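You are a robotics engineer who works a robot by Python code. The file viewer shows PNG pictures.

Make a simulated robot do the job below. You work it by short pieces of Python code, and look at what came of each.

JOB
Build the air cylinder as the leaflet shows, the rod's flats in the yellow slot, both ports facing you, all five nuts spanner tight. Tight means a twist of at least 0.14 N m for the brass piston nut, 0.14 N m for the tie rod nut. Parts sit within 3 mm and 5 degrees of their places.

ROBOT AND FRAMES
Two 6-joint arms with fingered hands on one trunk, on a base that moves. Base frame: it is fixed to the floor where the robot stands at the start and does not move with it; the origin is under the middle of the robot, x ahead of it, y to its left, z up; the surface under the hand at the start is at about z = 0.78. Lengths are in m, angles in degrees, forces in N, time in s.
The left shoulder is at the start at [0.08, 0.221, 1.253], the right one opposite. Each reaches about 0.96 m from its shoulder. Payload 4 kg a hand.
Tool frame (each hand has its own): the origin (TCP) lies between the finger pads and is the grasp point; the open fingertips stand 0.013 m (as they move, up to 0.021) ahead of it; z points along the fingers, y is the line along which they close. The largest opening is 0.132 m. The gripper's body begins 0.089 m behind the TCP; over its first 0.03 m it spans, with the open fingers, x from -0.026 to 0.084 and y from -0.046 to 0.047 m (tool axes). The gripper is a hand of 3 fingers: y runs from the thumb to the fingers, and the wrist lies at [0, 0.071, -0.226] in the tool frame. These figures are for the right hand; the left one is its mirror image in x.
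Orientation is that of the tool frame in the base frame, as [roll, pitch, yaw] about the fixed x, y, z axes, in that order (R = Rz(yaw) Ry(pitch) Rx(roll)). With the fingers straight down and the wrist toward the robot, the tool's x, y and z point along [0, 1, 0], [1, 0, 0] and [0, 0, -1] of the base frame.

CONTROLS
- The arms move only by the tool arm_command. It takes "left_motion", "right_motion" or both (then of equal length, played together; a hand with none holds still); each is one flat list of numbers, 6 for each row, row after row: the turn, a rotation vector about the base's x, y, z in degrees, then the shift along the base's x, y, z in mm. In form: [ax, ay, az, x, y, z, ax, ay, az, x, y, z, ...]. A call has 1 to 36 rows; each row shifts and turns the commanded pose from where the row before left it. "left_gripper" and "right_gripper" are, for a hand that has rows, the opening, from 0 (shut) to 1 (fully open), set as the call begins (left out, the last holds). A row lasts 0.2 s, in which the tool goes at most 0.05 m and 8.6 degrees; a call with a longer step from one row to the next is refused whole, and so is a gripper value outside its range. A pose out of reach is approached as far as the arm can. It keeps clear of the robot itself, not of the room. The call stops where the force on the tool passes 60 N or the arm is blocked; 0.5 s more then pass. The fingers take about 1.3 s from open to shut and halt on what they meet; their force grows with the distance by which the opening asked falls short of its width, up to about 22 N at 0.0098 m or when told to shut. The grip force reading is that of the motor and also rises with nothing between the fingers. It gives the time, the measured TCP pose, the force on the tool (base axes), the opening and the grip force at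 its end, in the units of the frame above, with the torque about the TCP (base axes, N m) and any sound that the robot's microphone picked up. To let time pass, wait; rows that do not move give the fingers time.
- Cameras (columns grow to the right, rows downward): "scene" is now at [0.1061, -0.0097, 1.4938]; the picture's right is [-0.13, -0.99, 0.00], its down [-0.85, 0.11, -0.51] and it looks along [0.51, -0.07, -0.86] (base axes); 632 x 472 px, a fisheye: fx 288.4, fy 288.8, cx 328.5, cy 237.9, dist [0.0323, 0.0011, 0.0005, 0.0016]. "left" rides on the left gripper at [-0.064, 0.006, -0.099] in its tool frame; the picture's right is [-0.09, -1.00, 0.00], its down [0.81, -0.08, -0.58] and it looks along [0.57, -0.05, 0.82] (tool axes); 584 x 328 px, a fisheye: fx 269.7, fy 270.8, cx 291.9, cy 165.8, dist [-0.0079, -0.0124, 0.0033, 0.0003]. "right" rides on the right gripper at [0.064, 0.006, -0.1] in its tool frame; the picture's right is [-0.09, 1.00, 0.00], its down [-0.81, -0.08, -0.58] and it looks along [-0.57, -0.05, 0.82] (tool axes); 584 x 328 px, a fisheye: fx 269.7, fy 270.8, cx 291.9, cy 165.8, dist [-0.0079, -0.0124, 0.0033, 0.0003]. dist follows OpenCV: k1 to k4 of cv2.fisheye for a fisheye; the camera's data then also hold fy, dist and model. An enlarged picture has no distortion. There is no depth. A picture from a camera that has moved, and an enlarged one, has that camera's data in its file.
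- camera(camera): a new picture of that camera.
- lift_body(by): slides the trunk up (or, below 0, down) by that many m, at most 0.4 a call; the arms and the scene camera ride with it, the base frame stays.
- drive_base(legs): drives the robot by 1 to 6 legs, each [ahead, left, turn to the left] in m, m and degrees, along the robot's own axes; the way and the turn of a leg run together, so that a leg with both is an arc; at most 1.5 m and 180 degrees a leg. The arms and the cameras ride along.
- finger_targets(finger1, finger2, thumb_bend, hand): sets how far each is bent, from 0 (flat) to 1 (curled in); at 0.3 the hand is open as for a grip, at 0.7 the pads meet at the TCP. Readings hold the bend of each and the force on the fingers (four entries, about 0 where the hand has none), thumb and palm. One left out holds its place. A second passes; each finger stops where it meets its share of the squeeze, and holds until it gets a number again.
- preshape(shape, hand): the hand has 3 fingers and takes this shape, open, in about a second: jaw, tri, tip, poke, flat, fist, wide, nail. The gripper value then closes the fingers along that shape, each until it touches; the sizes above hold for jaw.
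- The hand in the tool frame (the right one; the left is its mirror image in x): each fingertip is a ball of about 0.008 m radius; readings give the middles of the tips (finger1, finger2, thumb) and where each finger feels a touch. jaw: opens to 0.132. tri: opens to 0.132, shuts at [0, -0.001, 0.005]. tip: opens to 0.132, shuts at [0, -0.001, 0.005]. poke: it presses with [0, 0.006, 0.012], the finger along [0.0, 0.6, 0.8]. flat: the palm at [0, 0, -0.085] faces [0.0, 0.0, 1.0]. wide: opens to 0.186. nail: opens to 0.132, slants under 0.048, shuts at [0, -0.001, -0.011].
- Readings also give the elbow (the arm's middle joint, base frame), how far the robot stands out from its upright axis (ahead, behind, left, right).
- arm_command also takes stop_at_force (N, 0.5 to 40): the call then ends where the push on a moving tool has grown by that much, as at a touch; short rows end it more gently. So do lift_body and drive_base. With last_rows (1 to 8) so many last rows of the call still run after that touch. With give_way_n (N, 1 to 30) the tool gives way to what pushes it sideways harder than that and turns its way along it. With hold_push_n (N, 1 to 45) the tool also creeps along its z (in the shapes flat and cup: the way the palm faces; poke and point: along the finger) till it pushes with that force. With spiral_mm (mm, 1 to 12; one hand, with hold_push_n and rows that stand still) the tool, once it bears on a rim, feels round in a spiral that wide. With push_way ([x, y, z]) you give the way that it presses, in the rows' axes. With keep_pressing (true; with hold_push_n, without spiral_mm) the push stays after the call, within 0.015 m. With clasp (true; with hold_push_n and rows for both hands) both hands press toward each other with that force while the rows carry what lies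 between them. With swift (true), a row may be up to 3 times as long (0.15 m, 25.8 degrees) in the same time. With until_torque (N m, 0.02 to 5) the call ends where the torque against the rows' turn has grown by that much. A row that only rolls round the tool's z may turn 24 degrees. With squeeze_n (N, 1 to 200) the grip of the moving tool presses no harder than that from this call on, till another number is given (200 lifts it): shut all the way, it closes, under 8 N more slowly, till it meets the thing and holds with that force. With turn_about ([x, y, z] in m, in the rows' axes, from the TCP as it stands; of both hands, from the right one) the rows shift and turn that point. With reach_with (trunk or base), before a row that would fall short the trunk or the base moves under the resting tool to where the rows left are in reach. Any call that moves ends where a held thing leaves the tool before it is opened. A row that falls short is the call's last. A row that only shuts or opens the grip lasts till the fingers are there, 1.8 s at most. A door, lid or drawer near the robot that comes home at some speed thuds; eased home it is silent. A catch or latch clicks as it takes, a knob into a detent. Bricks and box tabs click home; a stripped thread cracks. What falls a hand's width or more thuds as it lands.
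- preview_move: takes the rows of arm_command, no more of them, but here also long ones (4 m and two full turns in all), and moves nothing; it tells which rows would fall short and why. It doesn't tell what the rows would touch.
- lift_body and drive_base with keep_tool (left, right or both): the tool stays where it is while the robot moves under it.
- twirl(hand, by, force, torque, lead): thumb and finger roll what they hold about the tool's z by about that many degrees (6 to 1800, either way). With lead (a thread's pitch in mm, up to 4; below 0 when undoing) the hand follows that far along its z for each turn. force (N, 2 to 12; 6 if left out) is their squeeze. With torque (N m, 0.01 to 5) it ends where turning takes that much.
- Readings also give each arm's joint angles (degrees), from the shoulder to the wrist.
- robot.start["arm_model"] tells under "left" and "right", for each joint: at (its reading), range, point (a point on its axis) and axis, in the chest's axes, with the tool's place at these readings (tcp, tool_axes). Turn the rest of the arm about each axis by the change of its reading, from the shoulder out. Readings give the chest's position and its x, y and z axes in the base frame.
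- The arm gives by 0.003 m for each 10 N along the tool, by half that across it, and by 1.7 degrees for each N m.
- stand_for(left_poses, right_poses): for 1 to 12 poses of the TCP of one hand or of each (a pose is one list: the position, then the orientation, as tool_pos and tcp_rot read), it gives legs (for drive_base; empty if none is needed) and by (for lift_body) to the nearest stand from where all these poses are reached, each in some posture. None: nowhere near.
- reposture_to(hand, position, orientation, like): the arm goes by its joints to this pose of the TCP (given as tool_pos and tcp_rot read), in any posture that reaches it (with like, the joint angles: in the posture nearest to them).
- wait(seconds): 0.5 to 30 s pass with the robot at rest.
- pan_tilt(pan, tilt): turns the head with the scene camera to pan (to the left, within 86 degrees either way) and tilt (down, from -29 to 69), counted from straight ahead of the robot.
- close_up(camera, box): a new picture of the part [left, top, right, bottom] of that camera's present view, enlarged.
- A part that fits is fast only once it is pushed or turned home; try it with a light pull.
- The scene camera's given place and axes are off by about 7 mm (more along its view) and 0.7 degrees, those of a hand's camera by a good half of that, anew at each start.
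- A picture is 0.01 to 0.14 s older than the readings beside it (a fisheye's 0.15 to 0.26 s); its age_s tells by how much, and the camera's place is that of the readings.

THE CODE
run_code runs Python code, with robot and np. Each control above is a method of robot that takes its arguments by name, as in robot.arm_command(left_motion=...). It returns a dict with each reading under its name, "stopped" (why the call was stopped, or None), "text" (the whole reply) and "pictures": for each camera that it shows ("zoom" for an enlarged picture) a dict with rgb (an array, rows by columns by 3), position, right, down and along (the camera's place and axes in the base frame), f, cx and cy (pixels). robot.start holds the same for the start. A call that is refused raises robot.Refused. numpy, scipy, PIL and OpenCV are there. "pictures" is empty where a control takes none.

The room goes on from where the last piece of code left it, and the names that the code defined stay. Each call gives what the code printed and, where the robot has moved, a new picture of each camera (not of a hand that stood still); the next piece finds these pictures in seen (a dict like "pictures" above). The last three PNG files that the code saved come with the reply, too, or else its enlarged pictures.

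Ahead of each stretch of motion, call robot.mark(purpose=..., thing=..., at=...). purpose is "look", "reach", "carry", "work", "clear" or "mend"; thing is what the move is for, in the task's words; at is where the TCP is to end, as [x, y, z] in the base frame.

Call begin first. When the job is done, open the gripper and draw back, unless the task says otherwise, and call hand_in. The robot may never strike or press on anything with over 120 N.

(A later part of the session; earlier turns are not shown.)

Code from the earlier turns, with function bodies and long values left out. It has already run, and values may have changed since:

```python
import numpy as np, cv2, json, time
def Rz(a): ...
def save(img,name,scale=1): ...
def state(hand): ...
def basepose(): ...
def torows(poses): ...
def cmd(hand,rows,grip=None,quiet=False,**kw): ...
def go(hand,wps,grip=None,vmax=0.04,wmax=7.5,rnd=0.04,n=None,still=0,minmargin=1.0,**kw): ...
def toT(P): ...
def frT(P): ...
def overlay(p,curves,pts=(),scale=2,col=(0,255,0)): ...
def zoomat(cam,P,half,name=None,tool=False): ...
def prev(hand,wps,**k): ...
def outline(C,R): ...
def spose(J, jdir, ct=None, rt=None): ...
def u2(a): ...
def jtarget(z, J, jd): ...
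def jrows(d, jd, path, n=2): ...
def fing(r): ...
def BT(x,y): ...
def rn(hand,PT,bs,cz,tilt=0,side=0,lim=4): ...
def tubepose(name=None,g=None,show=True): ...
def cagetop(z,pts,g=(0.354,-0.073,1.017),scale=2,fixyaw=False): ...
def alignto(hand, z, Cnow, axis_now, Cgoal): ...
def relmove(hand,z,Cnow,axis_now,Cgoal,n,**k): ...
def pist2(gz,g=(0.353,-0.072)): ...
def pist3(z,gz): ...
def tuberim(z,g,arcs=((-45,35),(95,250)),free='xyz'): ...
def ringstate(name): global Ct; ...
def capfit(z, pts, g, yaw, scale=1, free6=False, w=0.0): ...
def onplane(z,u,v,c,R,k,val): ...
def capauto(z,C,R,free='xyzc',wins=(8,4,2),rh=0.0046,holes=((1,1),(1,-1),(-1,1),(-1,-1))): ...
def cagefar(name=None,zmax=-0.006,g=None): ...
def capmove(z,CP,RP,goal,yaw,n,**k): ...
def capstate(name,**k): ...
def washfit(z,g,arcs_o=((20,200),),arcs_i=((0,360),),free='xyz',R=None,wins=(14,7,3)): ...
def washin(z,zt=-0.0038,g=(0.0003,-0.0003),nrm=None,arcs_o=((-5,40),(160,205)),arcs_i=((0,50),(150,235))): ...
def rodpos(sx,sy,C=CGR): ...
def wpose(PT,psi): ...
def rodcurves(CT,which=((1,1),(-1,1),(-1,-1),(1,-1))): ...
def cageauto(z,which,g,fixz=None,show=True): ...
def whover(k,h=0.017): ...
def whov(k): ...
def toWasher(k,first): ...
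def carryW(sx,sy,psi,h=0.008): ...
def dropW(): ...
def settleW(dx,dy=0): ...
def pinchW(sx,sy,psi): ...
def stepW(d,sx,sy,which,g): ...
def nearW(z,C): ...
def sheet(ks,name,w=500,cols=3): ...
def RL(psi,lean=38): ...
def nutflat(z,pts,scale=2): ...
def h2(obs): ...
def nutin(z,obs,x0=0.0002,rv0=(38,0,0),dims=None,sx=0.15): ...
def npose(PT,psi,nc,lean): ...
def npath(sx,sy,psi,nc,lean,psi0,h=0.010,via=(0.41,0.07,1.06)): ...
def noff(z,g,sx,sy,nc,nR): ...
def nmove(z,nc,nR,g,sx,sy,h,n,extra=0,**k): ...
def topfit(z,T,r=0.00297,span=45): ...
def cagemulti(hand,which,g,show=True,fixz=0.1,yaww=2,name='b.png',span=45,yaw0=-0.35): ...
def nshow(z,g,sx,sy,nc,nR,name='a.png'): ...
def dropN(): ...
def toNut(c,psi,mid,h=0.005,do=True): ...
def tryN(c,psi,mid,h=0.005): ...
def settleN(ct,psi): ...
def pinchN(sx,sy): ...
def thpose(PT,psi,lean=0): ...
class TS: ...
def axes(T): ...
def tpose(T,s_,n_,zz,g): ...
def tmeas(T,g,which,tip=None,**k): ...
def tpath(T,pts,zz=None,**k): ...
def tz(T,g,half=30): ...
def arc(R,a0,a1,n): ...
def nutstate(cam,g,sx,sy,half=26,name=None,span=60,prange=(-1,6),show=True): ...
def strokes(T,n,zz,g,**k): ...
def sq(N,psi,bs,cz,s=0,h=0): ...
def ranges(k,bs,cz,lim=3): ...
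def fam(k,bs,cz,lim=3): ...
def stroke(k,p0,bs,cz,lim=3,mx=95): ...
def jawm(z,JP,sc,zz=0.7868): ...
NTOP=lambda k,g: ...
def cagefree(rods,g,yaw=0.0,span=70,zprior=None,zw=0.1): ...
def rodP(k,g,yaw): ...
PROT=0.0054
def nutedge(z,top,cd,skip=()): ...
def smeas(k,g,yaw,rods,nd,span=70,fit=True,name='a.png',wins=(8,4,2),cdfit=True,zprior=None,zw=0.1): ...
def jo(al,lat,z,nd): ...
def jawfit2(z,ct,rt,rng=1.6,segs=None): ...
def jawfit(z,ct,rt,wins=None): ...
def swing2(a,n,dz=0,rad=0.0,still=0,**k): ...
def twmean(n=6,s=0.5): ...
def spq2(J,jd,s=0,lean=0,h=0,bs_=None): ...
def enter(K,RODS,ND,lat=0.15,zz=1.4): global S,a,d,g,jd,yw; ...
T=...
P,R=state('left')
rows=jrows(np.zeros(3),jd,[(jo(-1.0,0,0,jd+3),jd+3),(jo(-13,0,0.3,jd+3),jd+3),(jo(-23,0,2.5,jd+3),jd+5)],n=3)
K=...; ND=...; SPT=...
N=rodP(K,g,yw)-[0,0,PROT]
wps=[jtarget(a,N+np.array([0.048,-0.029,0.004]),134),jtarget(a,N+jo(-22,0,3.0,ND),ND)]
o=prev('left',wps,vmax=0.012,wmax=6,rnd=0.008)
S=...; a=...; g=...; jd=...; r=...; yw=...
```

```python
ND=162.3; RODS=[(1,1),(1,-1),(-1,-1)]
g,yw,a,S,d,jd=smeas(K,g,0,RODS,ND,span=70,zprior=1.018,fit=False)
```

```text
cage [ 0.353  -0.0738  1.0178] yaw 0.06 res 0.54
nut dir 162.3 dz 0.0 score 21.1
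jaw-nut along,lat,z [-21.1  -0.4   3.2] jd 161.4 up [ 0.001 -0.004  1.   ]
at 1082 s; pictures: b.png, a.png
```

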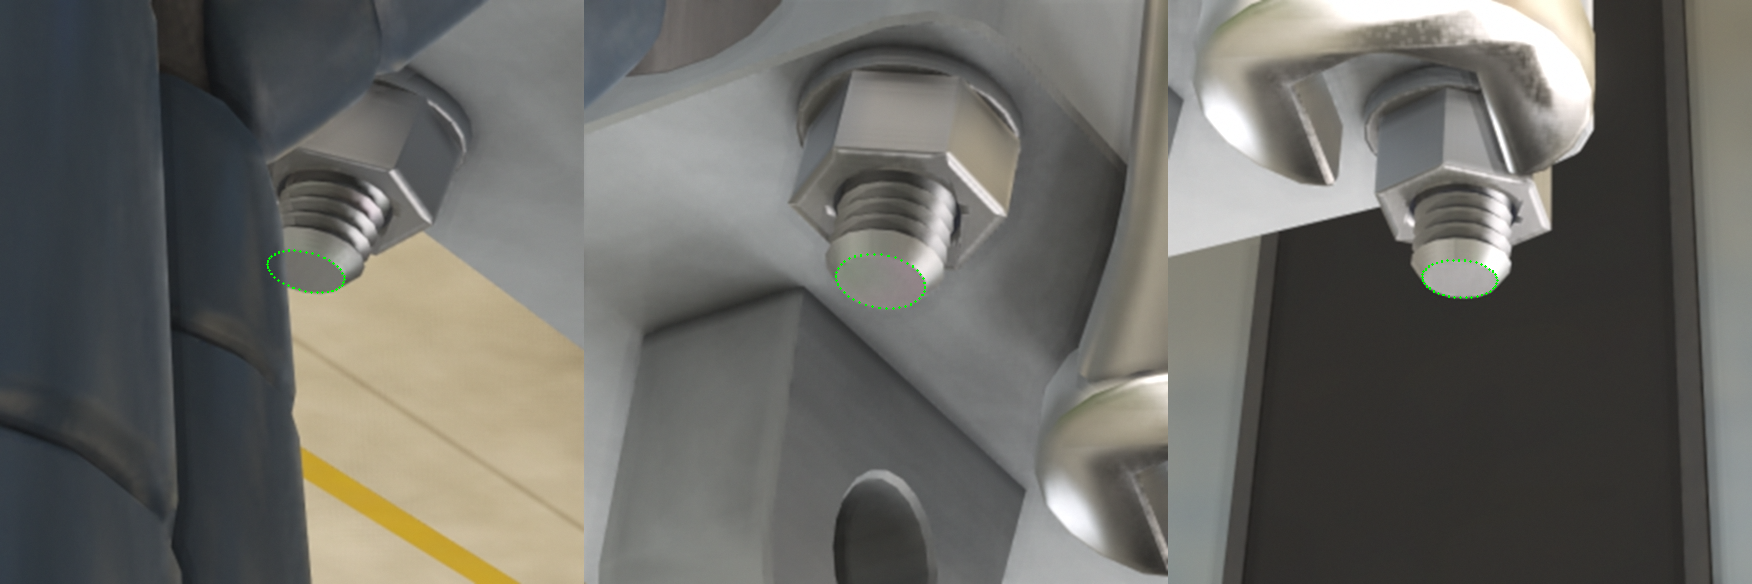

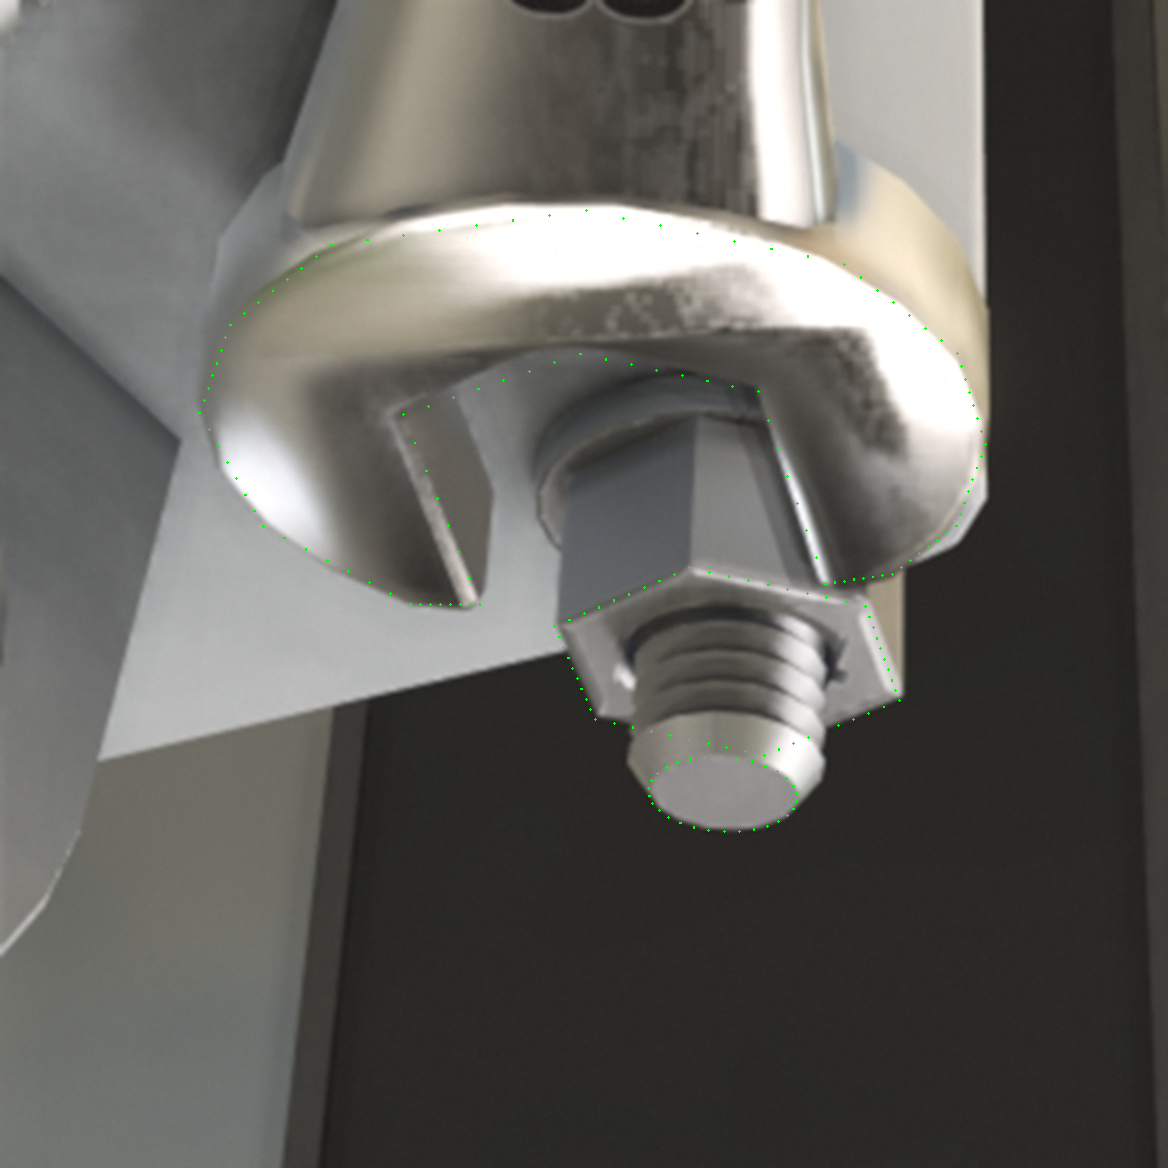

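```python
robot.mark(purpose='work',thing='spanner on the near-right tie rod nut',at=spose(rodP(K,g,yw)-[0,0,0.004],ND)[0].tolist())
r=cmd('left',jrows(d,jd,[(jo(-16.0,0.2,1.4,ND),ND)],n=4),stop_at_force=3)
g,yw,a,S,d,jd=smeas(K,g,yw,RODS,ND,span=70,zprior=1.018,fit=False)
```

```text
t 1083.1 stopped: None | left pos [0.3917, -0.2045, 1.0072] rot [176.9, -1.6, 138.1] F [-0.3, -0.2, -1.1] M [0.0, -0.01, -0.04] open 0.0045 grip 16.2 ff [5.5, 7.4, 0.0, 0.0, 25.1, 0.1] q [-53.6, 21.7, 0.0, 72.2, 35.4, -83.0, 108.6]
   > left_touch: [[-0.0139, 0.0048, -0.0037], [0.0118, 0.0043, -0.0047], [0.0021, -0.0084, -0.0042]]
   > left joints allow a turn about the tool's z of: [70.0, -50.0]
   > stops so far: 1
rod (1, 1) left out {'rms': 0.78, 'n': 59, 'inl': 40}
cage [ 0.3522 -0.0731  1.0176] yaw 0.03 res 0.04
nut dir 163.8 dz 0.15 score 21.2
jaw-nut along,lat,z [-18.    1.    2.8] jd 162.3 up [-0.005 -0.006  1.   ]
at 1083 s; pictures: scene, left, b.png, a.png
```

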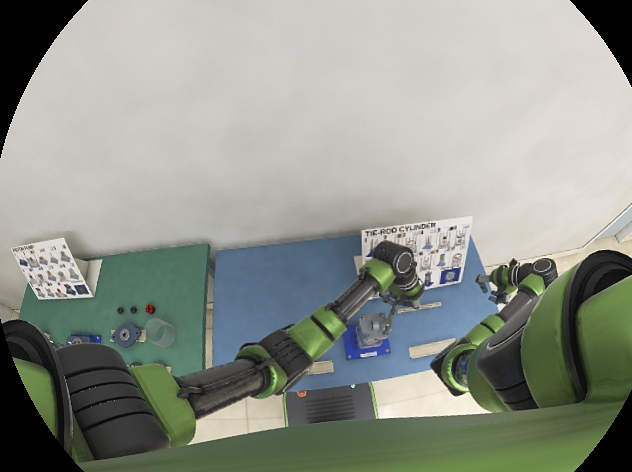

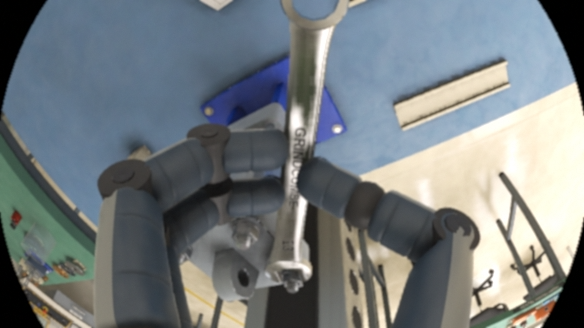

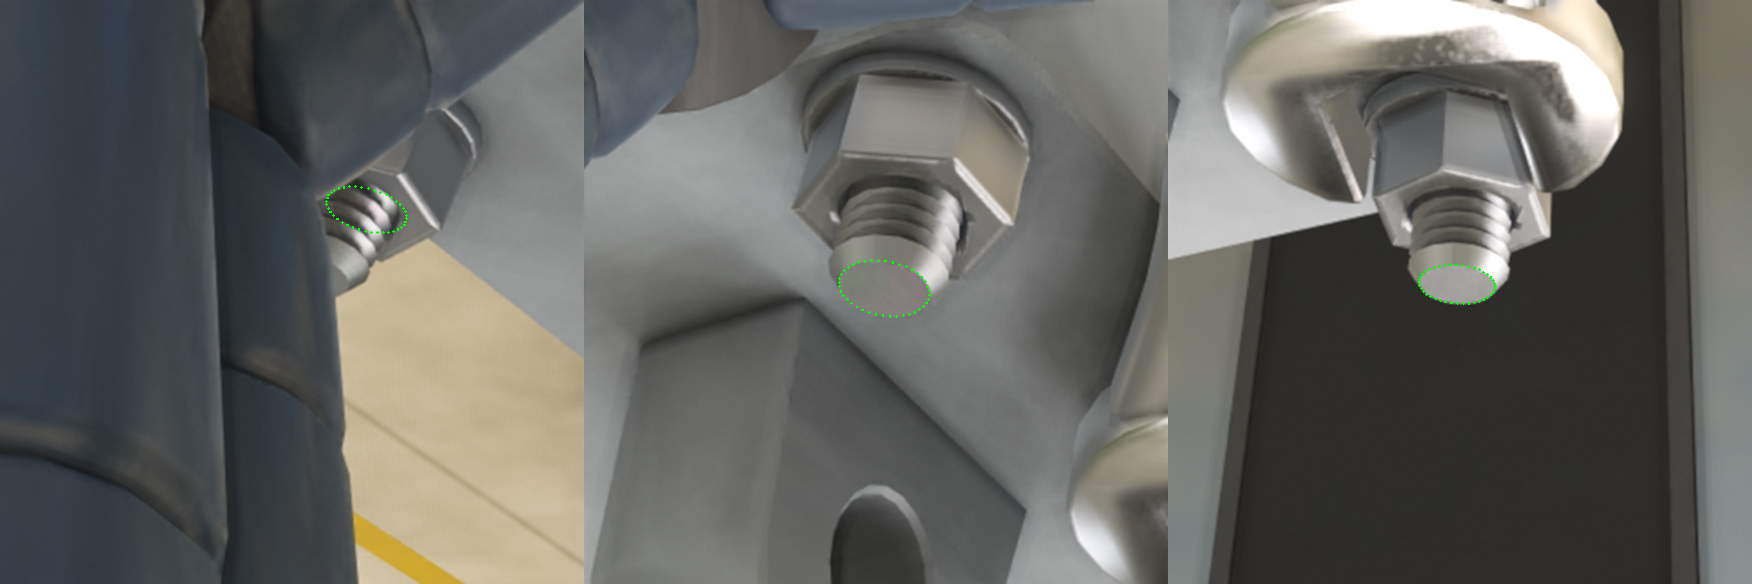

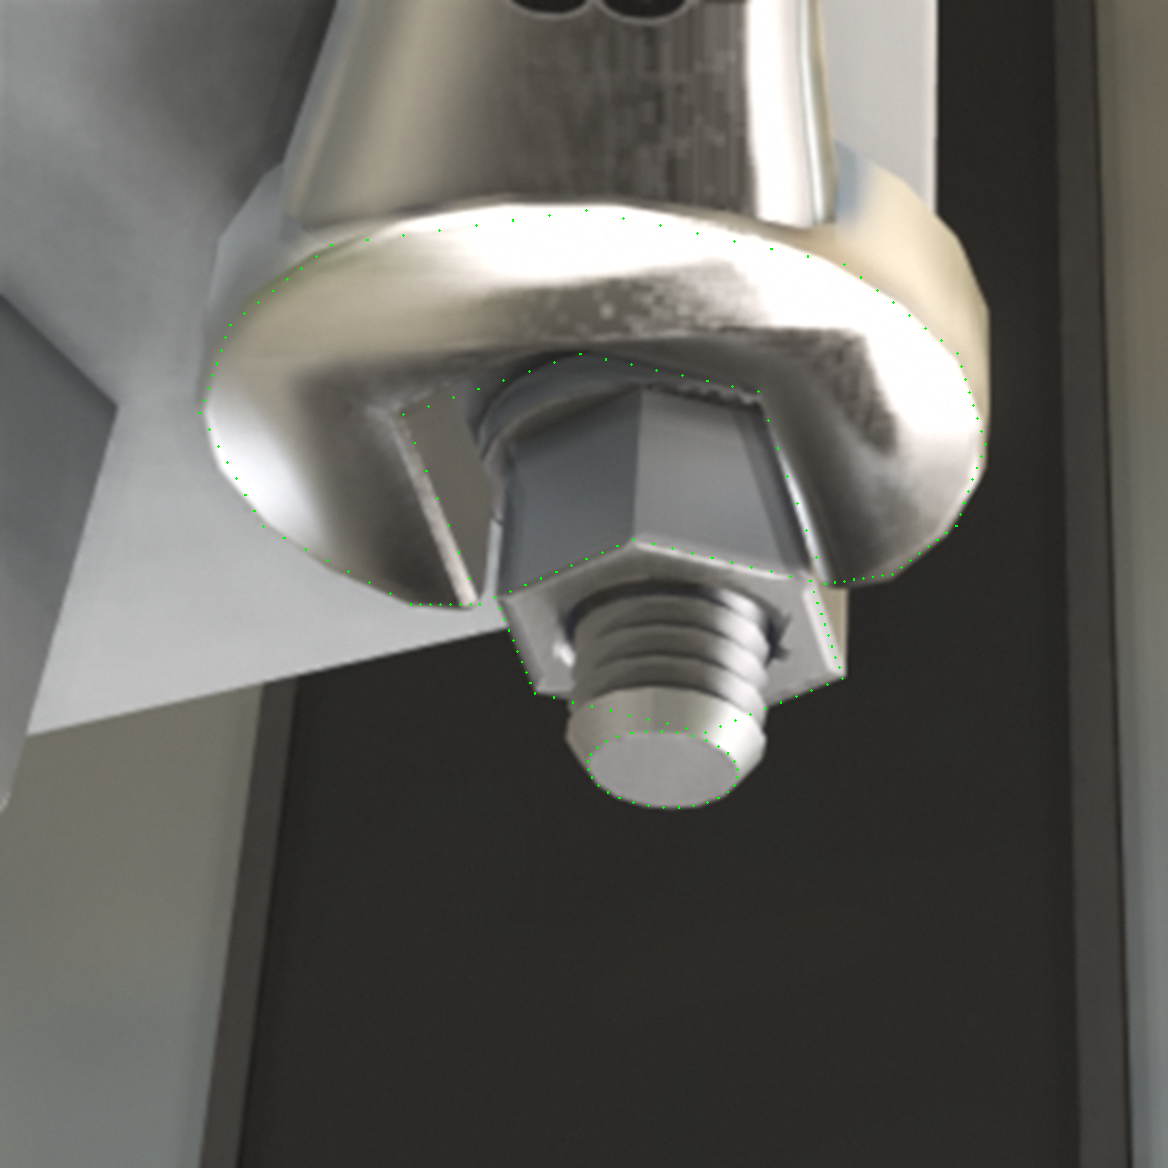

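```python
RODS=[(1,-1),(-1,-1)]; ND=162.6
r=cmd('left',jrows(d,jd,[(jo(-15.3,0.15,1.4,ND),ND)],n=3),stop_at_force=2.5)
g,yw,a,S,d,jd=smeas(K,g,-0.1,RODS,ND,span=70,zprior=1.018,fit=False)
```

```text
t 1084.2 stopped: None | left pos [0.3893, -0.1992, 1.0048] rot [176.9, -1.7, 138.7] F [-0.6, -0.4, 0.0] M [-0.01, -0.01, 0.02] open 0.0045 grip 15.6 ff [5.7, 7.1, 0.0, 0.1, 25.3, 0.0] q [-53.6, 21.0, 0.0, 72.9, 35.3, -82.7, 109.1]
   > left_touch: [[-0.0139, 0.0044, -0.0041], [0.0119, 0.0054, -0.0037], [0.0021, -0.0085, -0.0032]]
   > left joints allow a turn about the tool's z of: [70.0, -50.0]
   > stops so far: 1
cage [ 0.3512 -0.0724  1.0181] yaw -0.01 res 0.05
nut dir 162.6 dz 0.0 score 20.8
jaw-nut along,lat,z [-14.4  -0.2   0.5] jd 162.9 up [-0.004 -0.007  1.   ]
at 1084 s; pictures: scene, left, b.png, a.png
```

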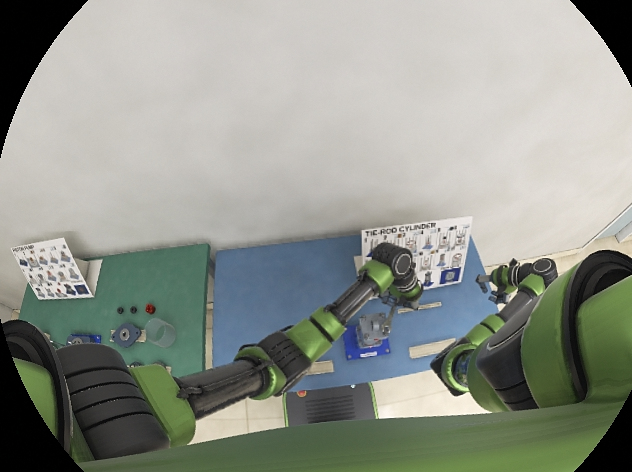

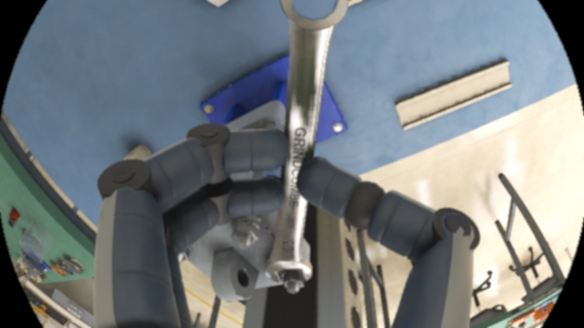

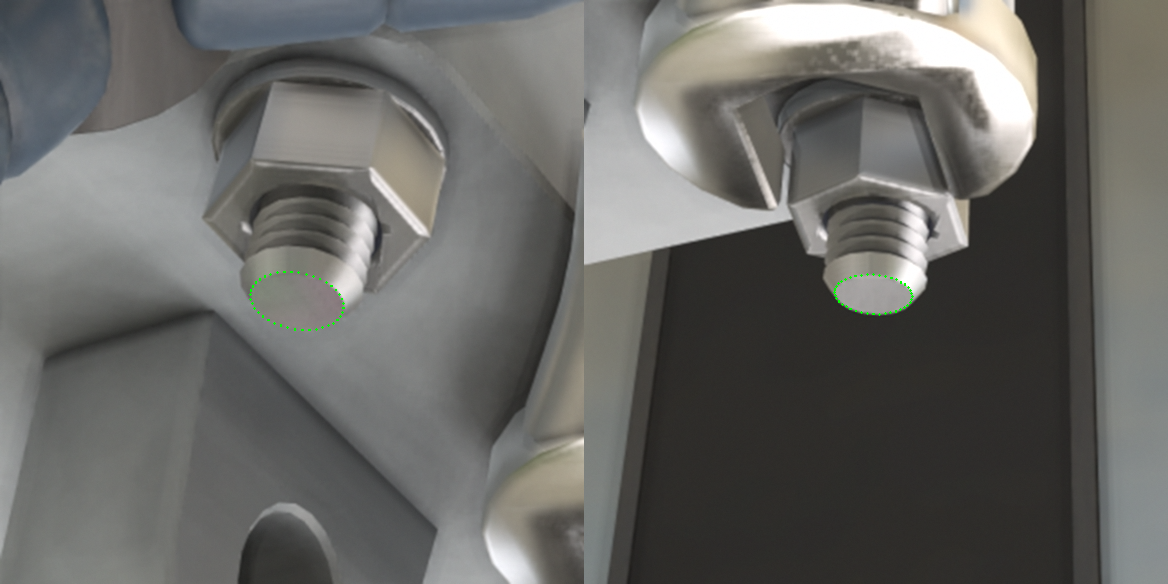

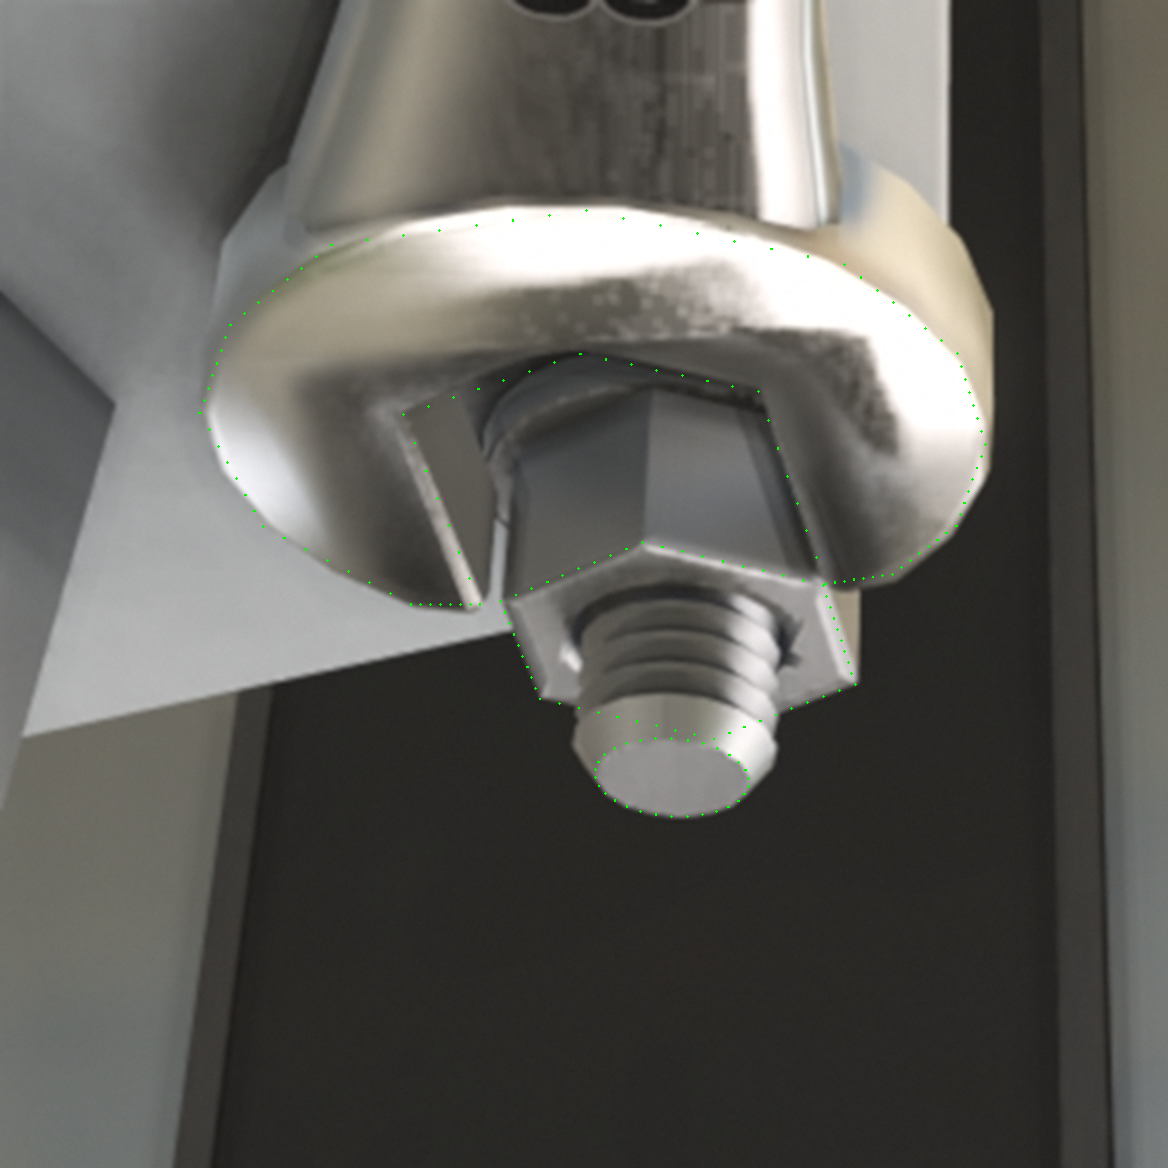

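```python
ok=enter(K,RODS,ND,lat=0.0,zz=1.2); print(ok)
```

```text
t 1085.2 stopped: None | left pos [0.3869, -0.1992, 1.0065] rot [176.9, -1.7, 138.6] F [0.0, 0.6, -0.7] M [-0.03, -0.04, 0.02] open 0.0045 grip 15.9 ff [5.5, 7.2, 0.0, 0.1, 25.1, 0.0] q [-53.9, 20.7, 0.0, 73.6, 35.2, -82.9, 109.4]
   > left_touch: [[-0.014, 0.0058, -0.0028], [0.012, 0.0052, -0.0025], [0.0021, -0.0075, -0.0049]]
   > left joints allow a turn about the tool's z of: [70.0, -50.0]
   > stops so far: 1
cage [ 0.3509 -0.0741  1.018 ] yaw 0.04 res 0.02
jaw d pitch,yaw [0.08 0.03] score 29.0 tool [83.8 -5.6 -5.4]
nut dir 163.6 dz 0.15 score 18.2
jaw-nut along,lat,z [-11.5   0.1   1.4] jd 162.9 up [-0.003 -0.009  1.   ]
t 1086.7 stopped: None | left pos [0.3776, -0.1934, 1.0053] rot [177.0, -1.7, 138.7] F [1.8, -1.8, -0.7] M [-0.02, -0.01, 0.05] open 0.0045 grip 15.9 ff [5.8, 7.1, 0.0, 0.1, 25.6, 0.0] q [-54.5, 19.2, 0.0, 75.7, 35.0, -83.0, 110.4]
   > left_touch: [[-0.0151, 0.0049, -0.0038], [0.0124, 0.0053, -0.0043], [0.0012, -0.0081, -0.0037]]
   > left joints allow a turn about the tool's z of: [60.0, -50.0]
   > stops so far: 1
cage [ 0.3533 -0.0732  1.0194] yaw -0.03 res 0.14
jaw d pitch,yaw [-0.   -0.37] score 28.3 tool [83.8 -6.1 -5.3]
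jaw-nut along,lat,z [-0.9  0.   0.9] jd 163.3 up [-0.003 -0.007  1.   ]
True
at 1087 s; pictures: scene, left, c.png, b.png, a.png
```

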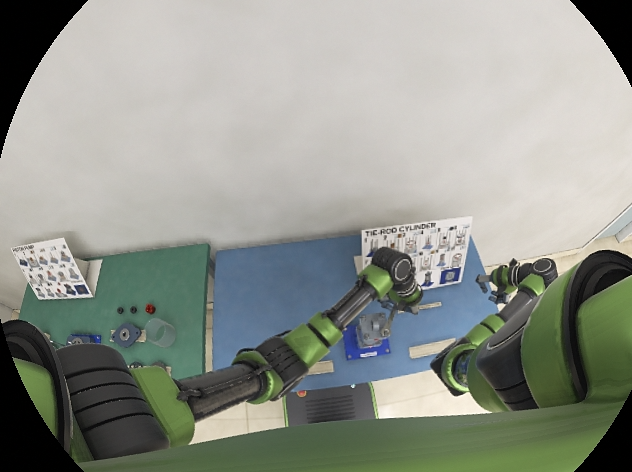

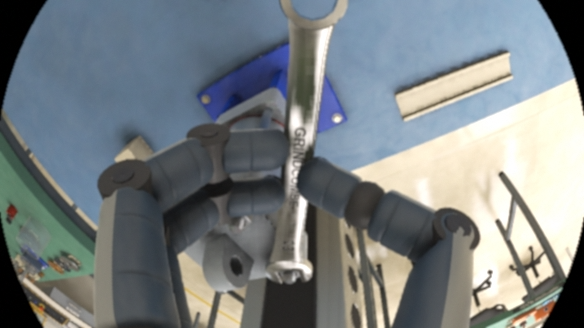

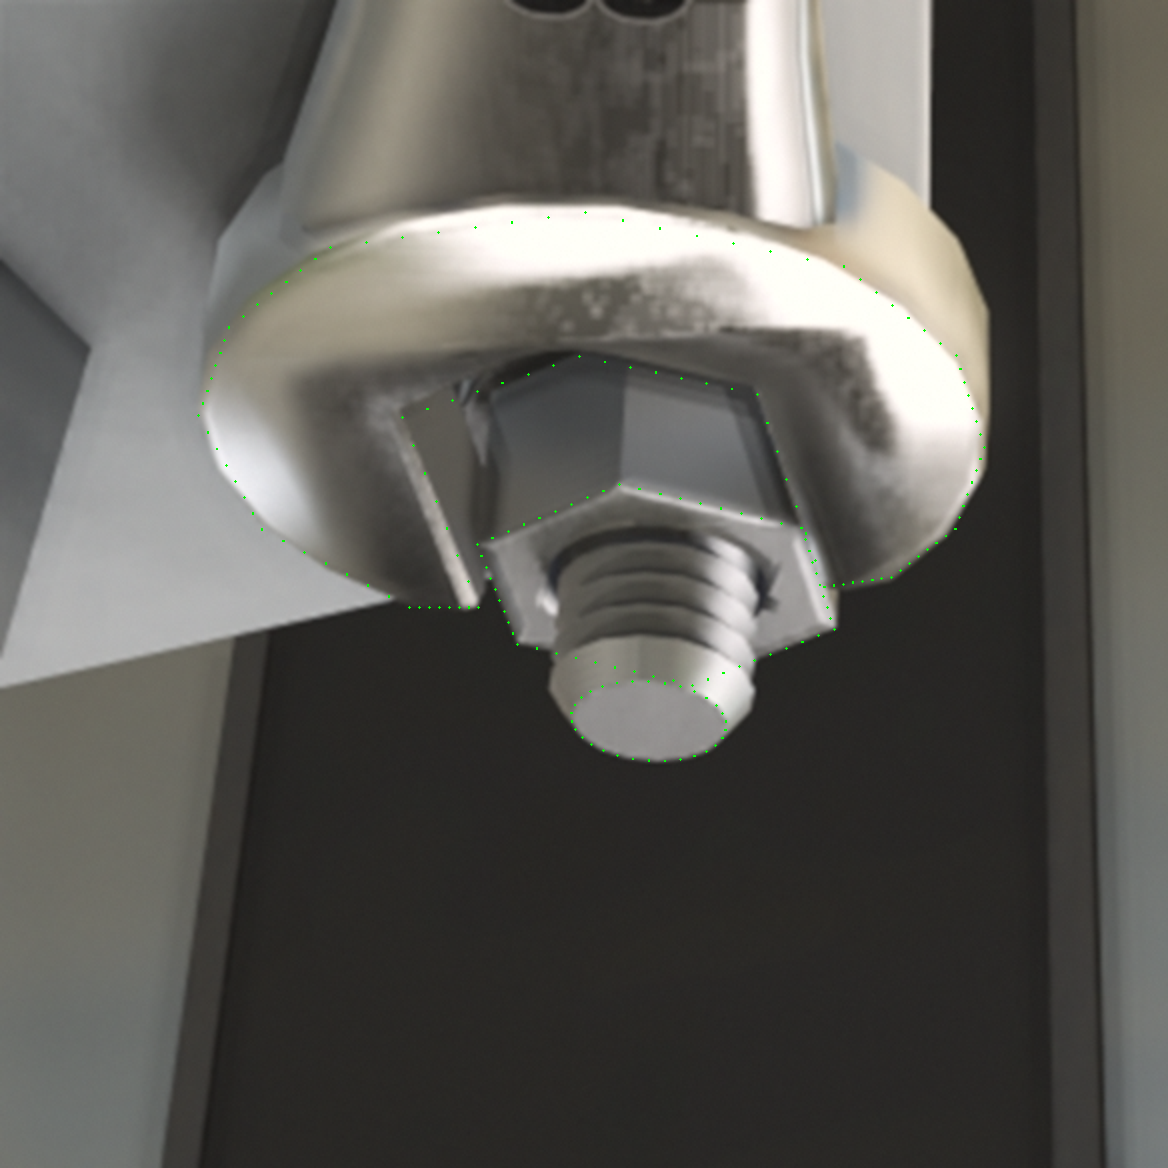

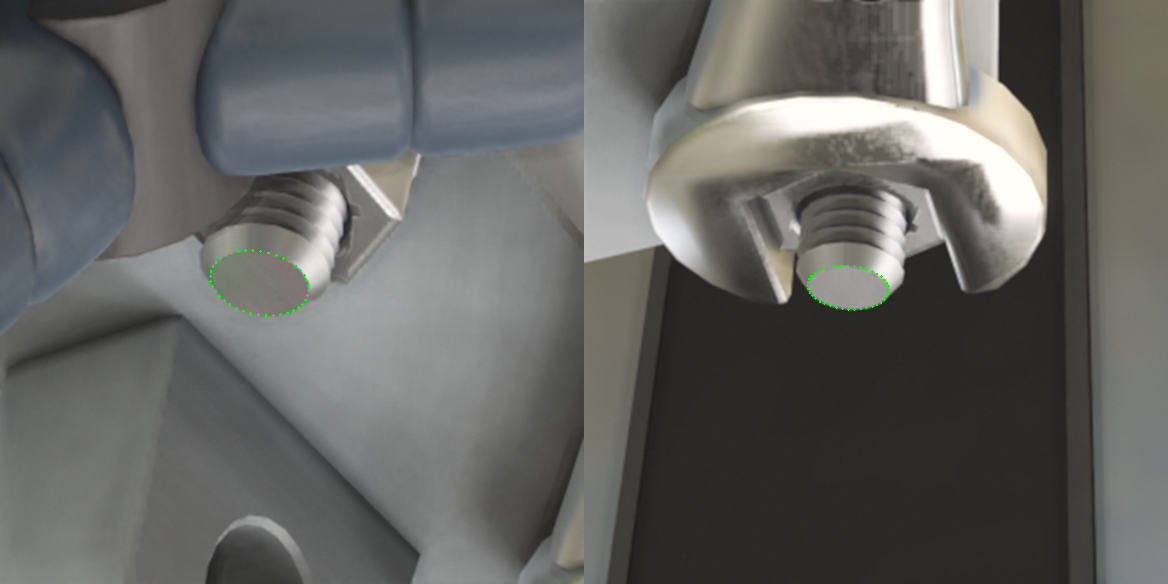

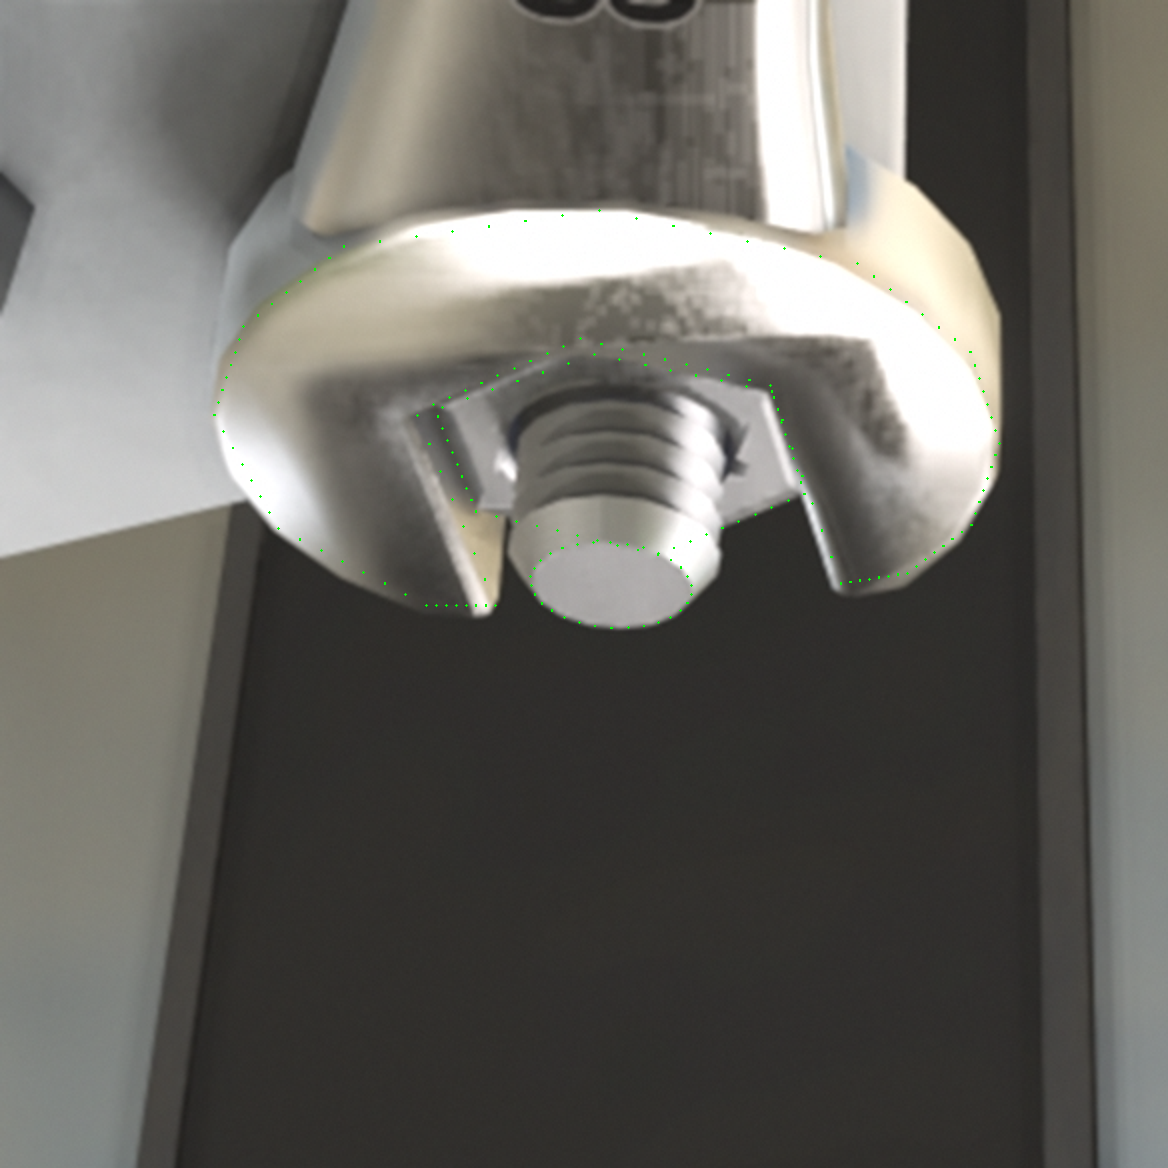

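```python
SPT=(S[0]*0.5+SPT[0]*0.5,SPT[1])
P,R=state('left'); arm=R@SPT[0]
print(robot.preview_move(left_motion=torows([(P+arm-Rz(-k*3.)@R@SPT[0],Rz(-k*3.)@R) for k in range(26)]))['text'].split('\n')[0][:300])
bs,cz=basepose(); print([spq2(P+arm,j) for j in (110,100,95,90,87)])
tot=0
for aa in (30,15,12,8,7):
    r,T=swing2(-aa,int(np.ceil(aa/2.7)),stop_at_force=6); tot+=aa; print('total',tot,r['left_joint angles'])
    if r['stopped'] or T>0.33: break
Tm=twmean(2)
a=zoomat('left',SPT[0]+[0.006,0,0],30,'sm',tool=True); P,R=a['tool']; save(overlay(a,outline(P+R@SPT[0],R@SPT[1])),'a.png')
```

```text
every row is in reach
[(np.float64(10.2), [-63, 29, 60, 34, -105, 71]), (np.float64(6.1), [-65, 30, 59, 32, -109, 64]), (np.float64(4.0), [-66, 30, 59, 31, -111, 60]), (np.float64(2.0), [-67, 30, 59, 29, -113, 56]), (np.float64(0.8), [-67, 30, 59, 28, -114, 54])]
TWIST -0.037 M 0.04 F along -3.75 F tang -0.92 Fz -0.3
   t 1089.6 jd 132.8 fing -1.083 ff [6.3, 6.5, 0.1, 0.0, 26.7, 0.0] stopped None []
total 30 [-59.0, 26.2, 0.0, 65.0, 37.0, -95.2, 87.7]
TWIST -0.021 M -0.03 F along -2.17 F tang 0.11 Fz -0.5
   t 1091.2 jd 117.8 fing -1.033 ff [6.0, 7.3, 0.0, 0.0, 26.1, 0.0] stopped None []
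total 45 [-61.8, 28.7, 0.0, 60.8, 35.5, -101.3, 76.8]
TWIST 0.054 M 0.02 F along -4.27 F tang 0.41 Fz -1.1
   t 1092.9 jd 105.8 fing -1.045 ff [6.2, 7.0, 0.0, 0.0, 26.4, 0.0] stopped None []
total 57 [-64.1, 29.8, 0.0, 59.1, 33.4, -106.3, 68.2]
TWIST 0.037 M 0.05 F along -4.12 F tang -0.16 Fz -1.2
   t 1094.0 jd 97.9 fing -1.028 ff [6.4, 6.8, 0.0, 0.1, 26.5, 0.0] stopped None []
total 65 [-65.6, 30.1, 0.0, 58.6, 31.5, -109.5, 62.5]
TWIST 0.057 M 0.01 F along -3.37 F tang 0.56 Fz 0.2
   t 1095.1 jd 90.7 fing -0.984 ff [6.2, 7.3, 0.1, 0.0, 25.7, 0.0] stopped None []
total 72 [-67.1, 30.1, 0.0, 58.5, 29.5, -112.4, 57.1]
MEAN twist 0.107 +- 0.027 (M 0.030, F part 0.077) along -2.9 Fz -0.6 [0.06 0.  ] [0.07 0.08]
at 1096 s; pictures: scene, left, a.png
```

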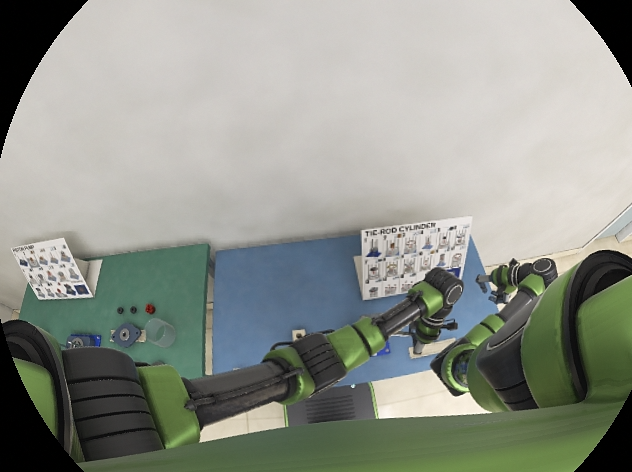

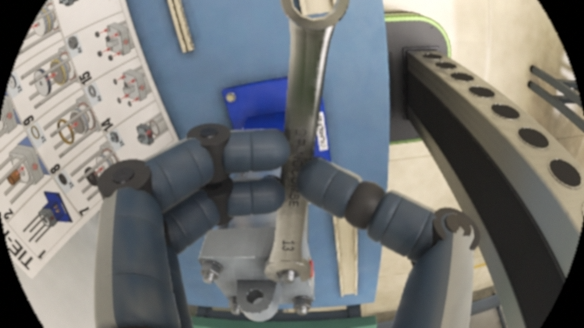

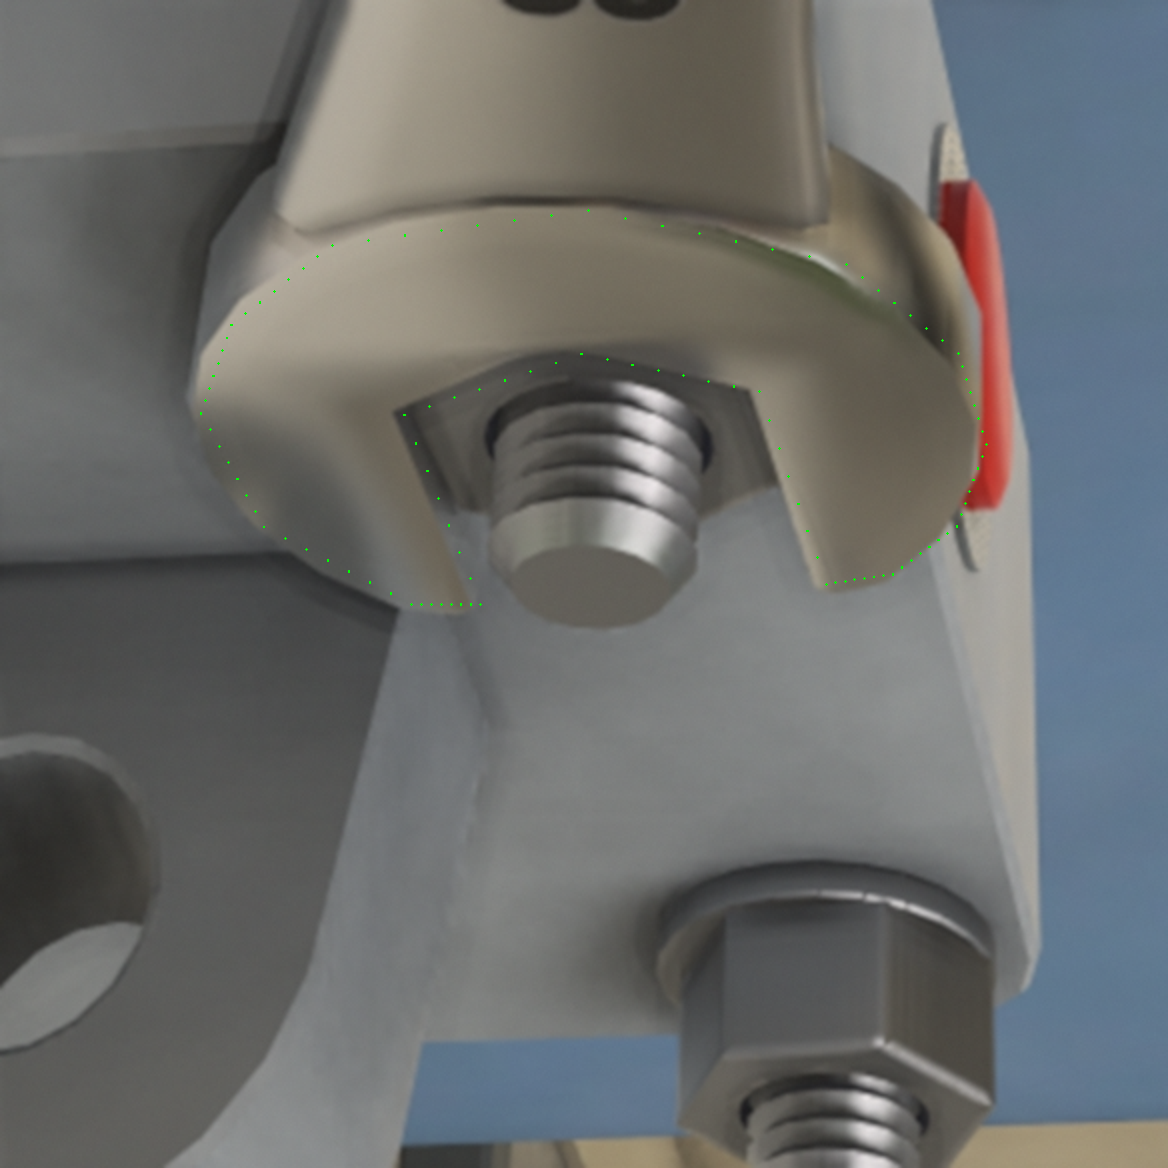

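```python
def reset(ND,rad=21):
    P,R=state('left'); jd=np.degrees(np.arctan2(*toT(R@SPT[1][:,0])[1::-1]))%360
    n=ND-(jd+2.5)
    robot.mark(purpose='work',thing='spanner one flat back on the tie rod nut',at=spose(toT(P+R@SPT[0]),ND)[0].tolist())
    path=[(jo(-2,0,0,jd+2.5),jd+2.5),(jo(-15,0,0.2,jd+2.5),jd+2.5)]+[(jo(-rr,0,0.5,jd+2.5+n*f),jd+2.5+n*f) for rr,f in ((rad,0.12),(rad+1,0.42),(rad+1,0.72),(rad-0.5,1.0))]
    return cmd('left',jrows(np.zeros(3),jd,path,n=3),stop_at_force=7)
ND=153.5
r=reset(ND)
RODS=[(1,1),(1,-1),(-1,-1)]
g,yw,a,S,d,jd=smeas(K,g,0,RODS,ND,span=110,zprior=1.018)
```

```text
t 1102.3 stopped: None | left pos [0.3844, -0.2151, 1.0058] rot [177.3, -2.0, 129.3] F [-0.9, 0.8, -0.5] M [-0.04, 0.01, -0.03] open 0.0045 grip 15.9 ff [5.8, 7.0, 0.1, 0.0, 26.9, 0.1] q [-54.6, 24.9, 0.0, 67.0, 36.9, -86.2, 101.2]
   > left_touch: [[-0.0143, 0.0061, -0.0037], [0.0124, 0.0052, -0.0032], [0.0009, -0.0082, -0.0048]]
   > left joints allow a turn about the tool's z of: [280.0, -60.0]
   > stops so far: 1
rod (1, 1) left out {'rms': 0.89, 'n': 66, 'inl': 36}
cage [ 0.3522 -0.0742  1.0179] yaw 0.73 res 0.37
jaw d pitch,yaw [0.2 0.2] score 31.3 tool [83.8 -5.6 -5.6]
nut dir 155.0 dz 0.0 score 20.9
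jaw-nut along,lat,z [-20.3   0.1   1.7] jd 153.4 up [ 0.005 -0.008  1.   ]
at 1102 s; pictures: scene, left, b.png, a.png
```

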